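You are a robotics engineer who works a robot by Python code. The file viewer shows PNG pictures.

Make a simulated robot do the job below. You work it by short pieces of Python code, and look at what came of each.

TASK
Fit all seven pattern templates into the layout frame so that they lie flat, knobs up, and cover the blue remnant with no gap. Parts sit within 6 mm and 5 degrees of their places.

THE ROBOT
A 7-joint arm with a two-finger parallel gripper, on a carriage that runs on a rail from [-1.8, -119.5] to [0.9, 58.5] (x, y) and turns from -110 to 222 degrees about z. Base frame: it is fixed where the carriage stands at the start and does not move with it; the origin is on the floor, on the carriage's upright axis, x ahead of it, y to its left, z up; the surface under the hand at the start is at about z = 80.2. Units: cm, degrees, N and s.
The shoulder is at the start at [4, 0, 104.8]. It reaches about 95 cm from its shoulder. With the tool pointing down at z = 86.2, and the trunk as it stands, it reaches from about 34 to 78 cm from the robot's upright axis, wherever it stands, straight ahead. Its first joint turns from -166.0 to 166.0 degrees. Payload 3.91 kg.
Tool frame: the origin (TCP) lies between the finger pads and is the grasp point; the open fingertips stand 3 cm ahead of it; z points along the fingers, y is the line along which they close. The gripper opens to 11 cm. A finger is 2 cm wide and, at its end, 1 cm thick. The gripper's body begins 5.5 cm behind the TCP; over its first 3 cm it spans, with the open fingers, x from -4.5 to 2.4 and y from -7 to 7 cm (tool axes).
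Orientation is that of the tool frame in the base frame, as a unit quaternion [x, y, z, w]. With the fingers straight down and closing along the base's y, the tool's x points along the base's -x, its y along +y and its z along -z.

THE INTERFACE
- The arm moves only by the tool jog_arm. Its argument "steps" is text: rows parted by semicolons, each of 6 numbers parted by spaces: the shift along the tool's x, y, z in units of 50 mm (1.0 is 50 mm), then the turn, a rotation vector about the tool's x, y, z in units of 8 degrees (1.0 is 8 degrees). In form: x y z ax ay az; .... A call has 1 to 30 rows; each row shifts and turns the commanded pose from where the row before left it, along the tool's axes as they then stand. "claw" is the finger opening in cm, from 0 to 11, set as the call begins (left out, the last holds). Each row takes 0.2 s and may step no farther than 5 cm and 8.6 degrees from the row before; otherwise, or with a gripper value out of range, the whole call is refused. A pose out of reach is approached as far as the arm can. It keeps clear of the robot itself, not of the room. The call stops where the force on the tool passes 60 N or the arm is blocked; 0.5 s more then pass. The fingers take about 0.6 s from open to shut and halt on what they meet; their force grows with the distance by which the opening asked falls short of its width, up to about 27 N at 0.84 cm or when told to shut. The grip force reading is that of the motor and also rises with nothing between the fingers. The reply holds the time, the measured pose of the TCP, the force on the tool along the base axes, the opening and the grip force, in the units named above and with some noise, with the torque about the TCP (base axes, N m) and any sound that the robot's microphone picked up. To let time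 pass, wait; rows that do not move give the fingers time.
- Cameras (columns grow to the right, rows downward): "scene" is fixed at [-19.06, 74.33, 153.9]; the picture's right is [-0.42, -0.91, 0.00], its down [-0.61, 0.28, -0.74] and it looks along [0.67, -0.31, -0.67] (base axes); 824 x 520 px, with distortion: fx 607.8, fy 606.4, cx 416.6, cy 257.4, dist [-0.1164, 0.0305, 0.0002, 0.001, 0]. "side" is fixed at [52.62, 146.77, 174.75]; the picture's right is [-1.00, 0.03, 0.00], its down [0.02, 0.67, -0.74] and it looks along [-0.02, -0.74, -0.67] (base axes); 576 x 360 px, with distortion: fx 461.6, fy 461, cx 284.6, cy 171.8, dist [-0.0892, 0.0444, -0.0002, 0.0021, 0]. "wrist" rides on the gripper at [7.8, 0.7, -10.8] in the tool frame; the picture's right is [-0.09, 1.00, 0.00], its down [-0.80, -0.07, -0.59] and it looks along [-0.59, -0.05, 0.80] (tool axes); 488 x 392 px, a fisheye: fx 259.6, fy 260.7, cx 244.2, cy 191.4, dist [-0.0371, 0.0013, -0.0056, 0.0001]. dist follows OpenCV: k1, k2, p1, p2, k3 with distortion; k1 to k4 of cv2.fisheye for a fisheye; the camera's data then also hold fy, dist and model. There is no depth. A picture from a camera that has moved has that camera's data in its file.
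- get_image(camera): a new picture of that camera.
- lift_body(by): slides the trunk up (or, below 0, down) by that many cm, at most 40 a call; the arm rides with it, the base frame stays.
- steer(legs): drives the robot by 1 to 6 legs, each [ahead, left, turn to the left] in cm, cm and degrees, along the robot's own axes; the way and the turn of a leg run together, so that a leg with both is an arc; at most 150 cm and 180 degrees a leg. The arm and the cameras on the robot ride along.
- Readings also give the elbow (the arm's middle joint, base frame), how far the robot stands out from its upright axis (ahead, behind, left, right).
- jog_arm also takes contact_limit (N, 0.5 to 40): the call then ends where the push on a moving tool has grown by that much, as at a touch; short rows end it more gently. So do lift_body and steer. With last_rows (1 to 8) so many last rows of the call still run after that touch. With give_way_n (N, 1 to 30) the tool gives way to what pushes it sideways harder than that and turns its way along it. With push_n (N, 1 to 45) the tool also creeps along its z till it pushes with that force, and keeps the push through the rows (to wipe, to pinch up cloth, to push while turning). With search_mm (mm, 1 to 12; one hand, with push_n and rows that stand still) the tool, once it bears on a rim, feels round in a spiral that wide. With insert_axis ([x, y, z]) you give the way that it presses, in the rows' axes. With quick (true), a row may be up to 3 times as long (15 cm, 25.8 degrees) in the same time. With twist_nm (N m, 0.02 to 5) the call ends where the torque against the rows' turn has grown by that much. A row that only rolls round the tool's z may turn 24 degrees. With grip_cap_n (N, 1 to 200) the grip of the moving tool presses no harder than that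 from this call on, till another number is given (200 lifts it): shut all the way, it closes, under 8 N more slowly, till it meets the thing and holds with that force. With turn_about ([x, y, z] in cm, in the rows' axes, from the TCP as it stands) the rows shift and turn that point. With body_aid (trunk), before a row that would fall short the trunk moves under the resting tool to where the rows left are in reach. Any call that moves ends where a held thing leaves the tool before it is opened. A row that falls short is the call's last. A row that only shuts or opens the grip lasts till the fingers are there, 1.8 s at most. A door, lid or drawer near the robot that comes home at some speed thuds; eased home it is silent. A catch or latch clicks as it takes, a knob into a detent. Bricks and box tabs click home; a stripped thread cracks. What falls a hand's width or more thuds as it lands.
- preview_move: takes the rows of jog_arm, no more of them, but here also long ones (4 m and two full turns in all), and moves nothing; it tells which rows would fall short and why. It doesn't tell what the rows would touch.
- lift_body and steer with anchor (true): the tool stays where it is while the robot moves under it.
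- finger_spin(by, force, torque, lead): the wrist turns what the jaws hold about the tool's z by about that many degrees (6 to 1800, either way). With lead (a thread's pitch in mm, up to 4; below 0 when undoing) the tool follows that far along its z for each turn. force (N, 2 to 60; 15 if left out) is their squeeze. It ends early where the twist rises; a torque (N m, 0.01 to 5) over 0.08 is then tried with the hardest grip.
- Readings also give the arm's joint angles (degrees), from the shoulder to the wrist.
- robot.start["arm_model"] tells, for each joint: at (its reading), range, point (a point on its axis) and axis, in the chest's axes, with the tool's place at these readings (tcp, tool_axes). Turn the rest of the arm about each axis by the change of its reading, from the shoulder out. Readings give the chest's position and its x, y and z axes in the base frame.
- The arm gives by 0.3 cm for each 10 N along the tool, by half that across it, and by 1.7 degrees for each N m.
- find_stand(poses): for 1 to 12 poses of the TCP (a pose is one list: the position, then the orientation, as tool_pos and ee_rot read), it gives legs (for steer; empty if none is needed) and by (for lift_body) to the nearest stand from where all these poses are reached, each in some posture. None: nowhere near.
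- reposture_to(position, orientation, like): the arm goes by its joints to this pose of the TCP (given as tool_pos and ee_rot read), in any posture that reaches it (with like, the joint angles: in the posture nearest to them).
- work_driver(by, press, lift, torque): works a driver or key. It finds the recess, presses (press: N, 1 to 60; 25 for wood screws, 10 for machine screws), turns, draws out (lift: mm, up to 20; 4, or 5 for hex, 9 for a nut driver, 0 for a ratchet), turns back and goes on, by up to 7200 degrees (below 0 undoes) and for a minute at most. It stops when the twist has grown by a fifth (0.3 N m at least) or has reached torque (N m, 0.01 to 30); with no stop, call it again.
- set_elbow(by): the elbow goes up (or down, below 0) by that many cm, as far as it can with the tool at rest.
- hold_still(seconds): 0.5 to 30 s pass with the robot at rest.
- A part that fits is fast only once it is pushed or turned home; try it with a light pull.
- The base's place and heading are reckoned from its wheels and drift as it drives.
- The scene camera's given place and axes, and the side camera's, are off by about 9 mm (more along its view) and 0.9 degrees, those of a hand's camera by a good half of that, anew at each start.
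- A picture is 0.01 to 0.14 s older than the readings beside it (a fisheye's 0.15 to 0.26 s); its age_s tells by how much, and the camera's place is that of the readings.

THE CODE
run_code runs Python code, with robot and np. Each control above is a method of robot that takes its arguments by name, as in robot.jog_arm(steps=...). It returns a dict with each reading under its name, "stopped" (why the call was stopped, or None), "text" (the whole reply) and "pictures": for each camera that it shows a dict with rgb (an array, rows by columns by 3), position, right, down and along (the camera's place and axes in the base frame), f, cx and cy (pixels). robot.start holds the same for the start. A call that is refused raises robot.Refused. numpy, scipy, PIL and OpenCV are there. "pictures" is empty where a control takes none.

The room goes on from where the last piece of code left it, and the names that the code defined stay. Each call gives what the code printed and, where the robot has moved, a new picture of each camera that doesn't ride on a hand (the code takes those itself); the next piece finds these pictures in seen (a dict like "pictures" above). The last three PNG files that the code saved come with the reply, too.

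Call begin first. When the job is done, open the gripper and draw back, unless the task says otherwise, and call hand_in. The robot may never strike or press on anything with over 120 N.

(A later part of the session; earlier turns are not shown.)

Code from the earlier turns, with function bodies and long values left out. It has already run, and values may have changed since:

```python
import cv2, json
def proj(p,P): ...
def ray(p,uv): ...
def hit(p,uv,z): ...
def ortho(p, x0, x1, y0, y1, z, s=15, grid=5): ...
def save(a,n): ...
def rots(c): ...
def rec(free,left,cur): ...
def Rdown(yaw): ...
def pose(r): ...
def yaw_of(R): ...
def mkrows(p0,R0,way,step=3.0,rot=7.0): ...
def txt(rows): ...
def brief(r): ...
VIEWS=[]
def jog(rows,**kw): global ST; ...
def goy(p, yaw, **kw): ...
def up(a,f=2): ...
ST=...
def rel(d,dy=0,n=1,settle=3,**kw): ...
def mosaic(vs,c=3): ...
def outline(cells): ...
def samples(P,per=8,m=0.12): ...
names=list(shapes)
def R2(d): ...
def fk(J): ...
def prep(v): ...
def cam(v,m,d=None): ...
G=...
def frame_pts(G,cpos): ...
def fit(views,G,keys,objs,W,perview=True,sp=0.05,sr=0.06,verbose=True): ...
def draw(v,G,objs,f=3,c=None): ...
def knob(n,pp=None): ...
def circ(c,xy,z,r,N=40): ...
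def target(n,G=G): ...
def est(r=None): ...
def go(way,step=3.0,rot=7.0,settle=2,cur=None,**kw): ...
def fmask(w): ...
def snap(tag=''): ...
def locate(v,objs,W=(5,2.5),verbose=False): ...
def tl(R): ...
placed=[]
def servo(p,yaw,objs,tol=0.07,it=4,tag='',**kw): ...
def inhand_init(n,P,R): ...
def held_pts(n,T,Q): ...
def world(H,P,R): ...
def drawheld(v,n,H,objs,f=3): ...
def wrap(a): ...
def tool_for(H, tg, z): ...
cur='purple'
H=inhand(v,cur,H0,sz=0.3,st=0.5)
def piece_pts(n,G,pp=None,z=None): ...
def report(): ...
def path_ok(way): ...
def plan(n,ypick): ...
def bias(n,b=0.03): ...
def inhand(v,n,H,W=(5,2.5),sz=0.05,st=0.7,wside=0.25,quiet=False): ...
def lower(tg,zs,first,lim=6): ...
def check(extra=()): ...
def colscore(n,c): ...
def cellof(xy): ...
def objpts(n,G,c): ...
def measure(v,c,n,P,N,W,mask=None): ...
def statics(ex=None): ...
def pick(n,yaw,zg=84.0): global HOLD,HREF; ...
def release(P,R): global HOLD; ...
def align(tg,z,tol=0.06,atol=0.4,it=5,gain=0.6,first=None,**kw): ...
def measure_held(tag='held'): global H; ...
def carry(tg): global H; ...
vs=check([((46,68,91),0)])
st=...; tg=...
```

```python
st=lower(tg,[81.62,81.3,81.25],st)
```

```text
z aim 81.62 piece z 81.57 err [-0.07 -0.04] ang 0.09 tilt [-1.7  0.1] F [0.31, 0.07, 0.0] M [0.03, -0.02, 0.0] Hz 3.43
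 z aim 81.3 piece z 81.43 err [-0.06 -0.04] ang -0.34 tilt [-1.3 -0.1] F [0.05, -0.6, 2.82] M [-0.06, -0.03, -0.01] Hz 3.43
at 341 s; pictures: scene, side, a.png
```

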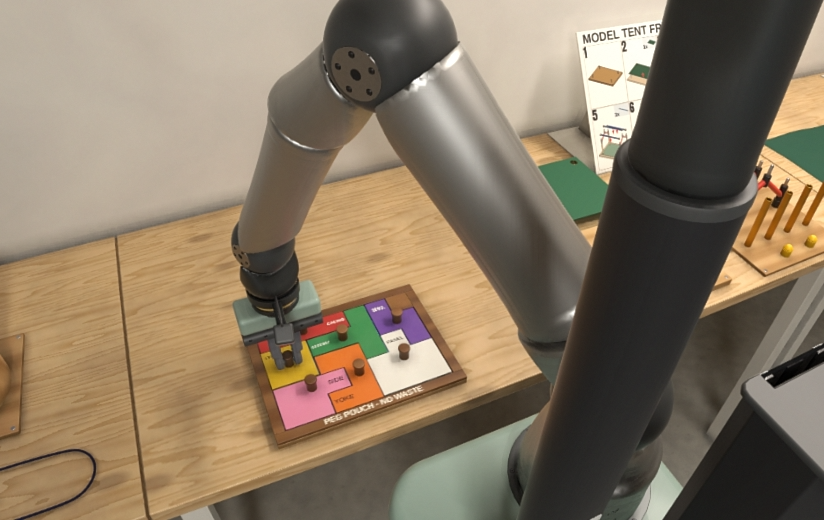

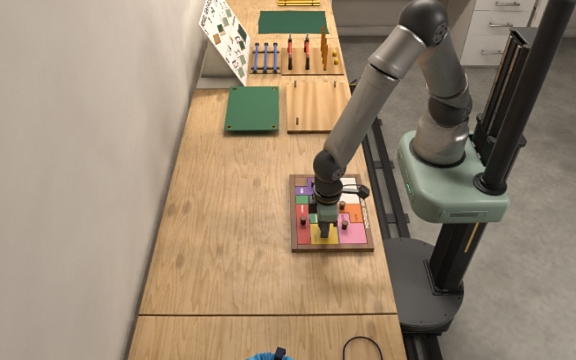

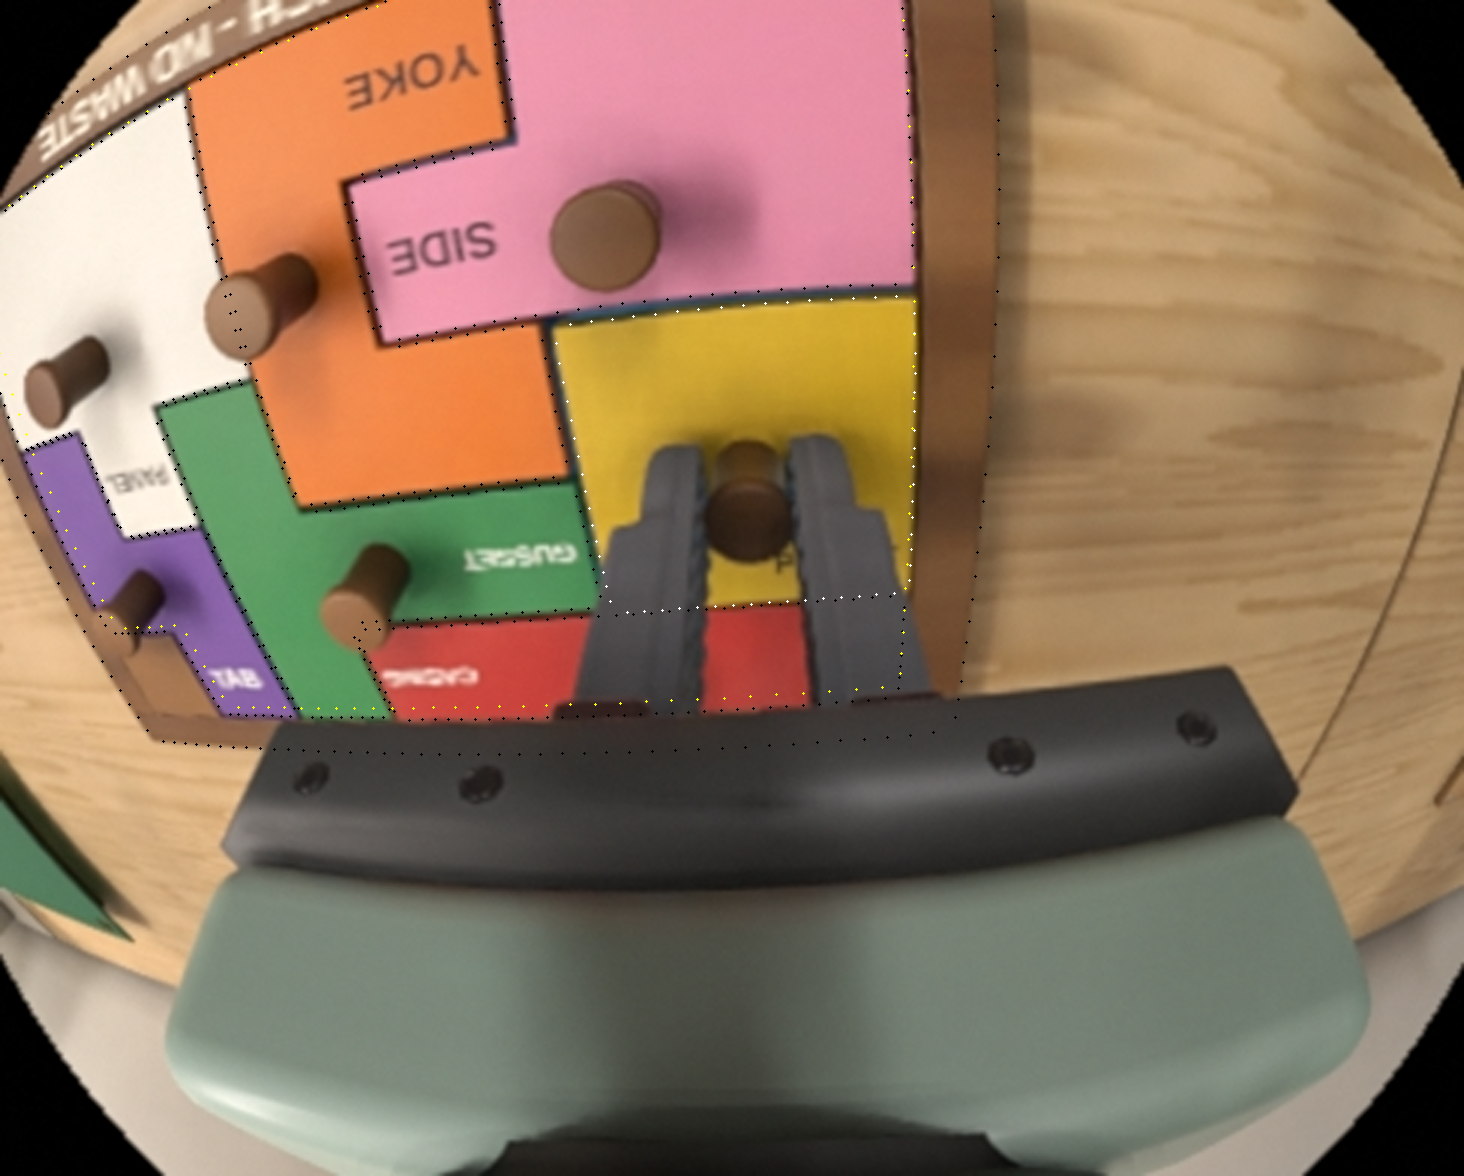

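```python
st=align(tg+[-0.02,-0.02,0],81.55,tol=0.05,it=2,first=st,contact_limit=6)
release(*st[1:])
goy((42,62,94),0,claw=11)
vs=[]
for p,y in [((41,59,95),0),((39,54,95),90),((39,64,95),-90),((39,59,95),-140)]:
    goy(p,y); vs.append(snap('fin'))
for w in(4,2.5): fit(vs,G,list(placed),statics(),w,sp=.08,sr=.08)
report()
ims=[ortho(cam(u,G['m']),26,51,43,75,81.42,s=24,grid=0) for u in vs]
save(np.vstack([np.hstack(ims[:2]),np.hstack(ims[2:])]),'a.png')
# knob caps: overlay where they stand if every piece lies flat
tiles=[]
for n in names:
    k=knob(n); row=[]
    for v in vs:
        c=cam(v,G['m']); u=proj(c,np.r_[k,82.8]); x0,y0=int(u[0])-20,int(u[1])-20
        if x0<0 or y0<0 or x0>447 or y0>351: row.append(np.zeros((200,200,3),np.uint8)); continue
        o=up(v['rgb'][y0:y0+40,x0:x0+40],5)
        for q in circ(c,k,G['zp']+2.3,.8,20): cv2.circle(o,tuple(np.round((q-[x0,y0]+.5)*5-.5).astype(int)),1,(0,255,255),-1)
        row.append(o)
    tiles.append(np.vstack(row))
save(np.hstack(tiles),'b.png')
```

```text
align err [-0.08 -0.06  0.12] ang -0.34 tilt [-1.3 -0.1] F [0.05, -0.6, 2.82] dH [0. 0. 0.]
 align err [-0.08 -0.07  0.13] ang 0.07 tilt [-1.3 -0.1] F [-0.02, -0.46, 2.94] dH [0. 0. 0.]
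 align err [-0.03  0.02  0.12] ang 0.13 tilt [-1.3 -0.1] F [0.19, -0.1, 0.0] dH [0. 0. 0.]
pos [40.1  67.86 88.94] yaw -1.4 tilt(0.00,0.00) F [-0.4, -0.5, -0.5] w 3.62 gf 0.0 stop None J [-44.9, 26.4, -10.7, 120.0, 8.4, 34.3, 29.1]
n 1479 med 0.124 rms 0.359
n 1482 med 0.123 rms 0.353
   purple off [-0.02  0.01] ang 0.05
   white off [ 0.05 -0.03] ang 0.09
   green off [-0.01  0.02] ang 0.12
   red off [ 0.06 -0.01] ang 0.15
   orange off [-0.04 -0.05] ang -0.19
   pink off [-0.03 -0.02] ang -0.10
   yellow off [ 0.05 -0.04] ang -0.14
at 362 s; pictures: scene, side, a.png, b.png
```

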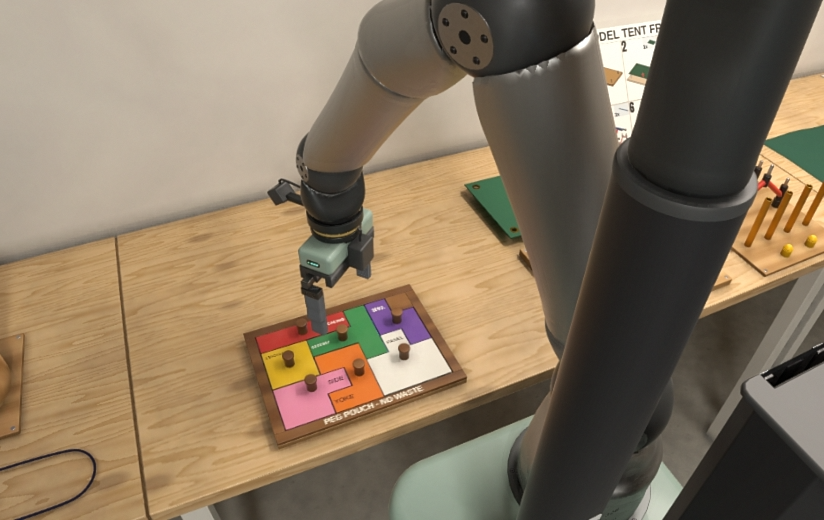

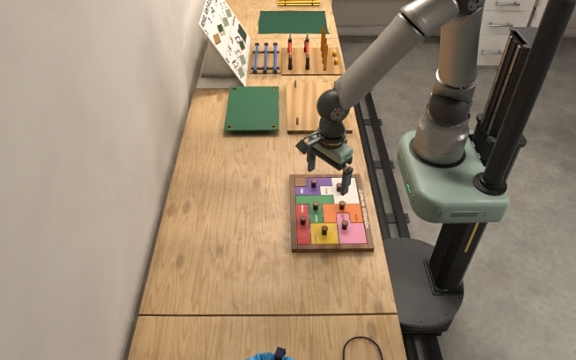

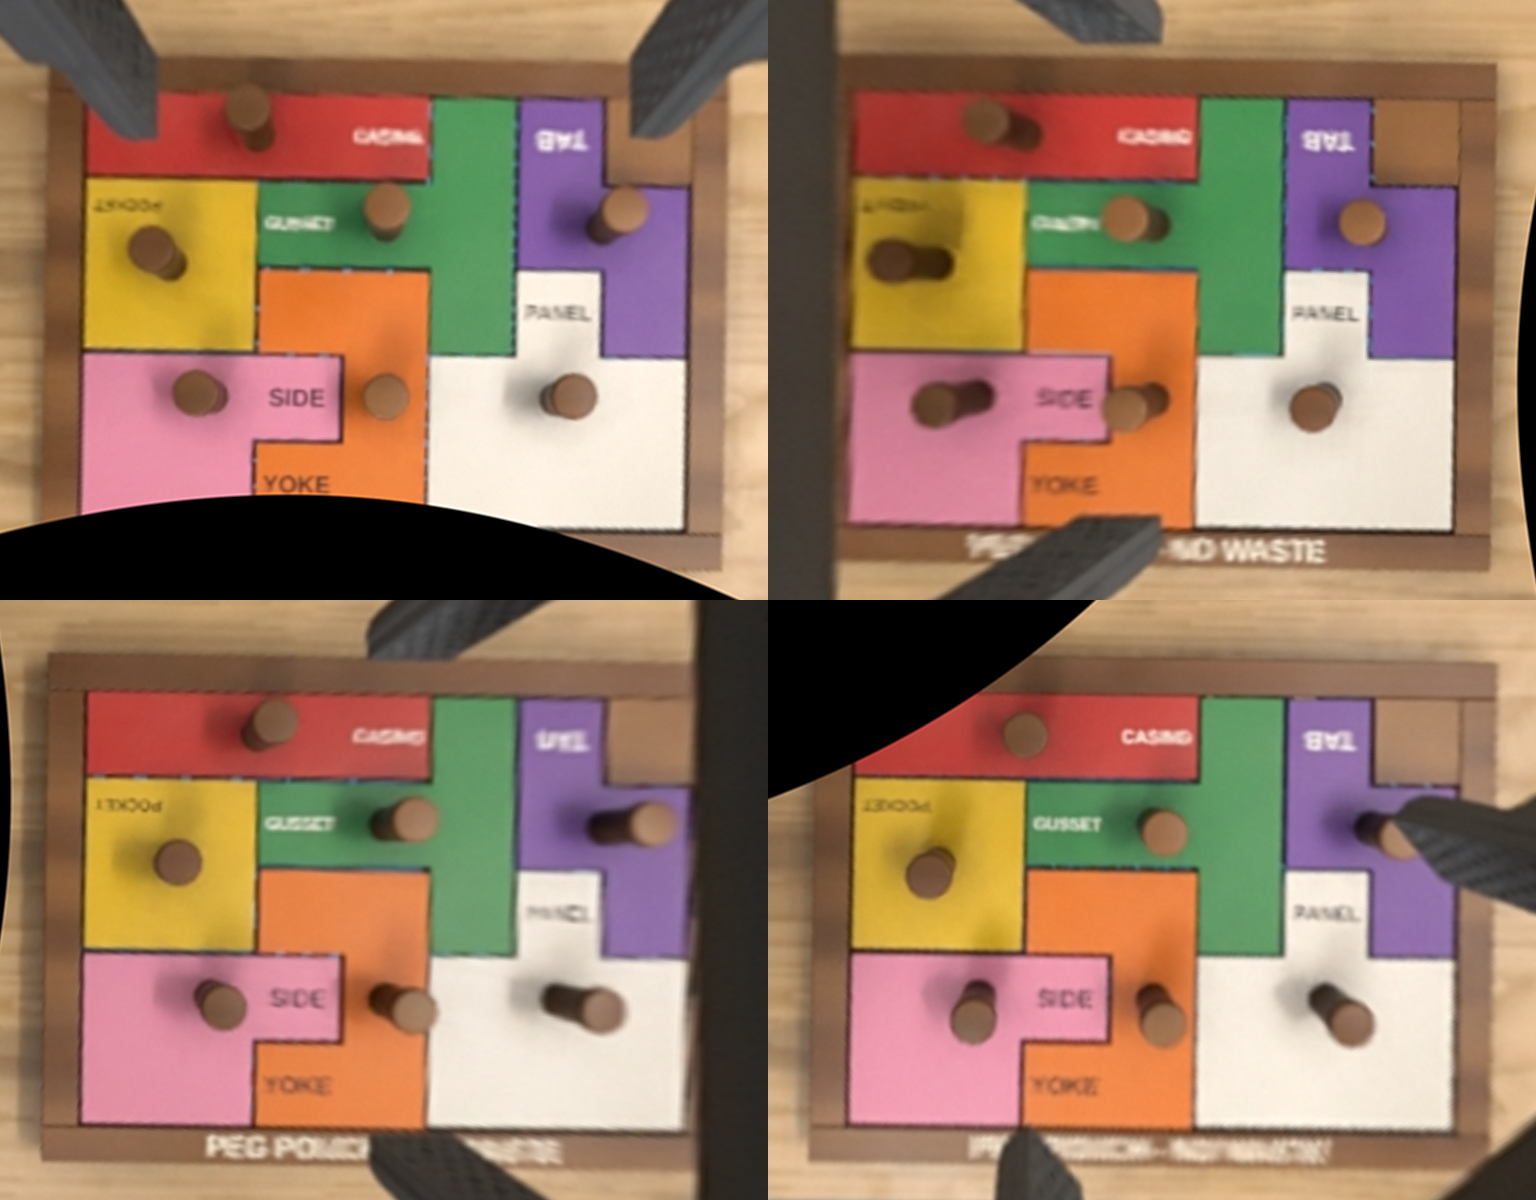

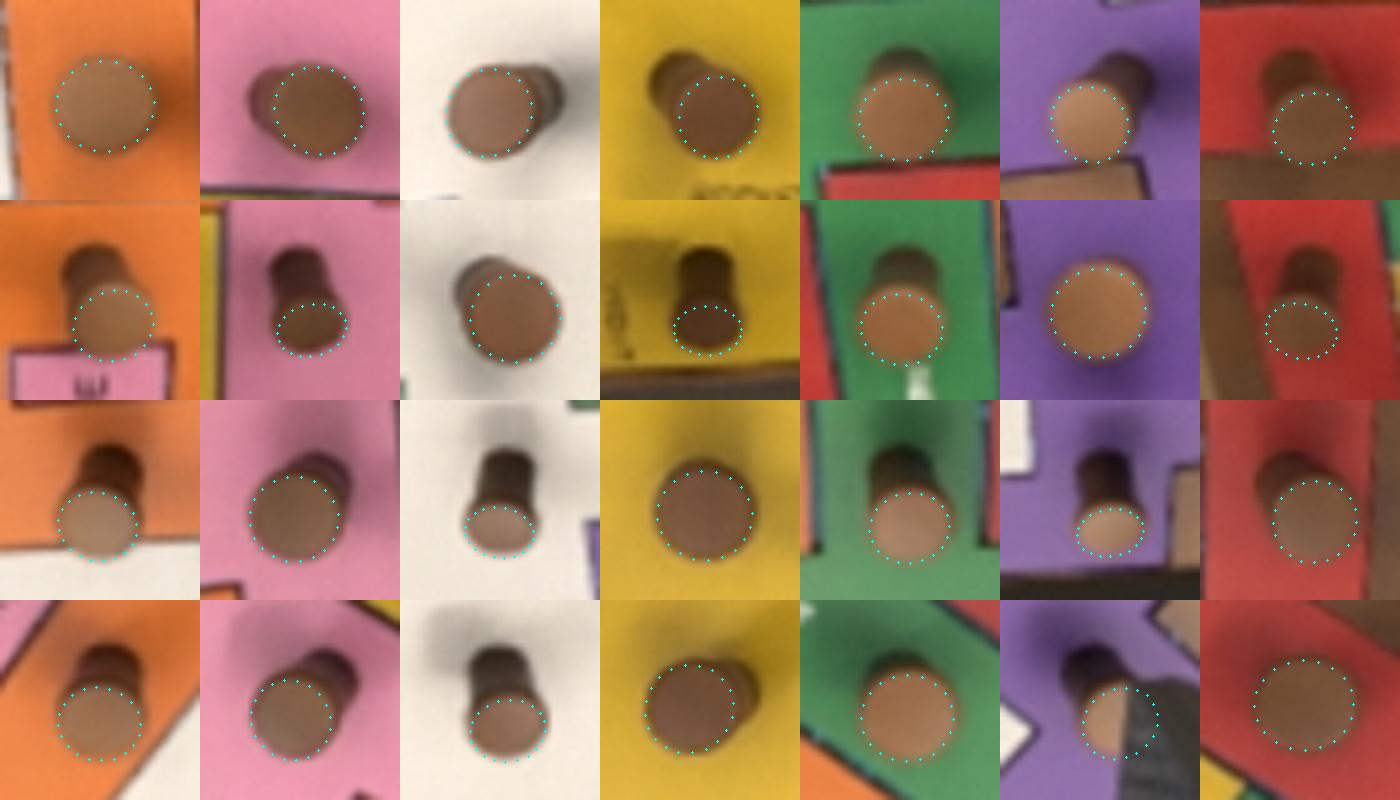

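```python
goy((42,57,103),-70); goy((47,42,108),0)
ST=robot.hold_still(seconds=2); print(brief(ST))
s=robot.get_image(camera='scene')['pictures']['scene']['rgb']
save(up(s[270:460,225:485],5),'a.png')
```

```text
pos [ 47.04  42.14 108.1 ] yaw -0.1 tilt(-0.23,0.00) F [-0.7, -0.1, 0.6] w 10.99 gf 0.1 stop None J [-28.2, 8.8, -31.4, 109.8, 5.1, 63.0, -5.8]
at 369 s; pictures: scene, side, a.png
```

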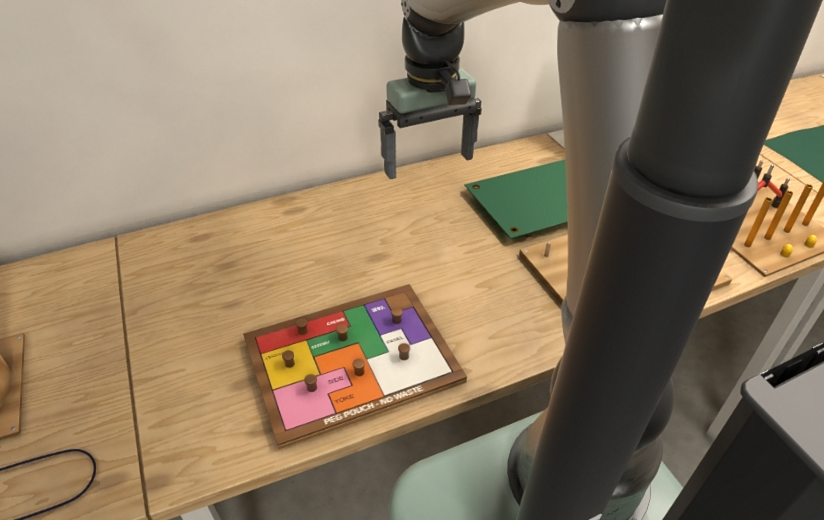

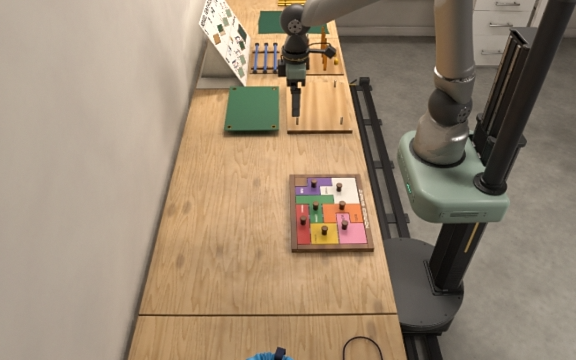

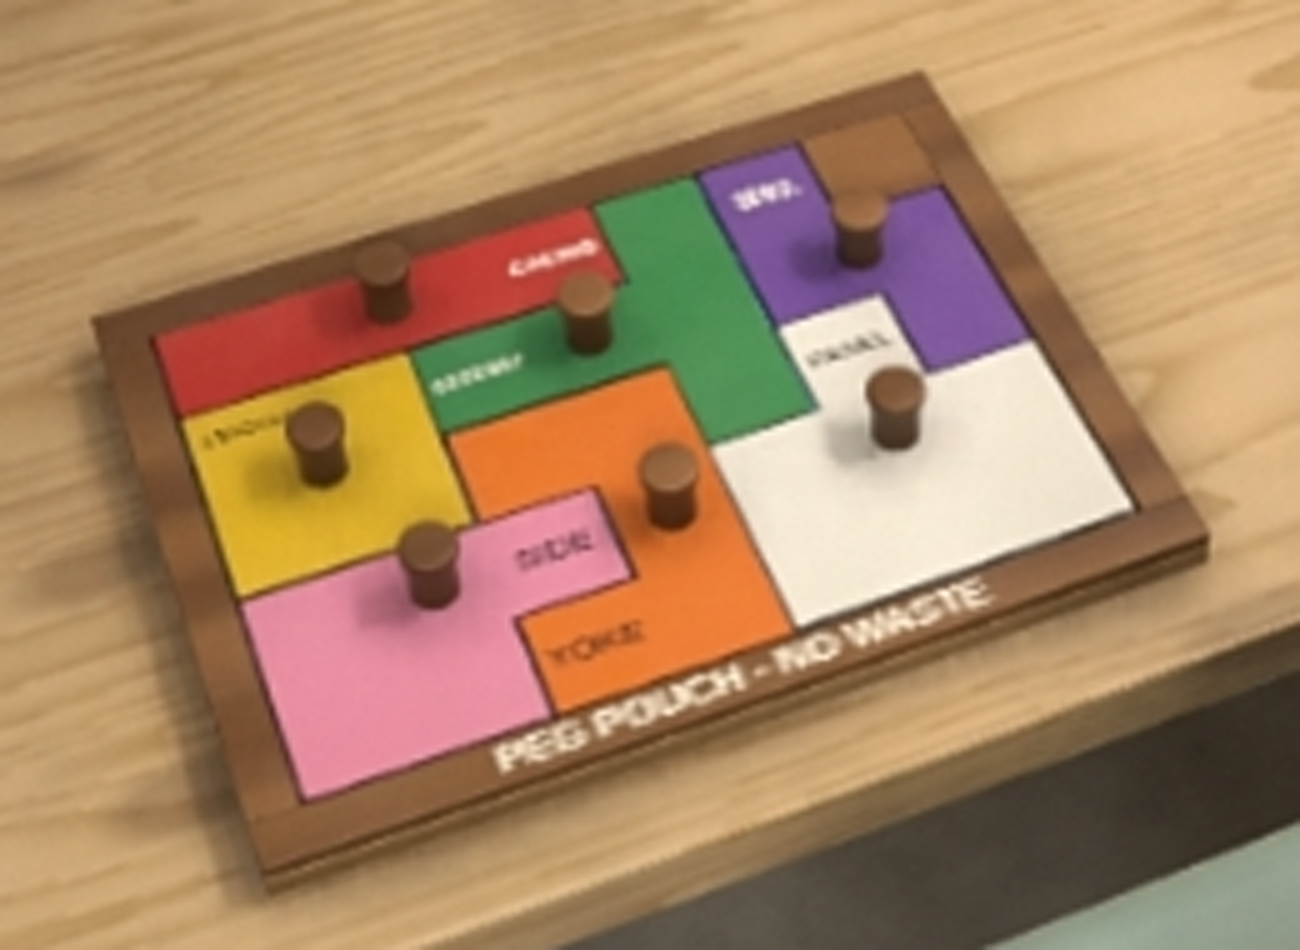

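Request:
hand_in()

```text
Handed in.
```

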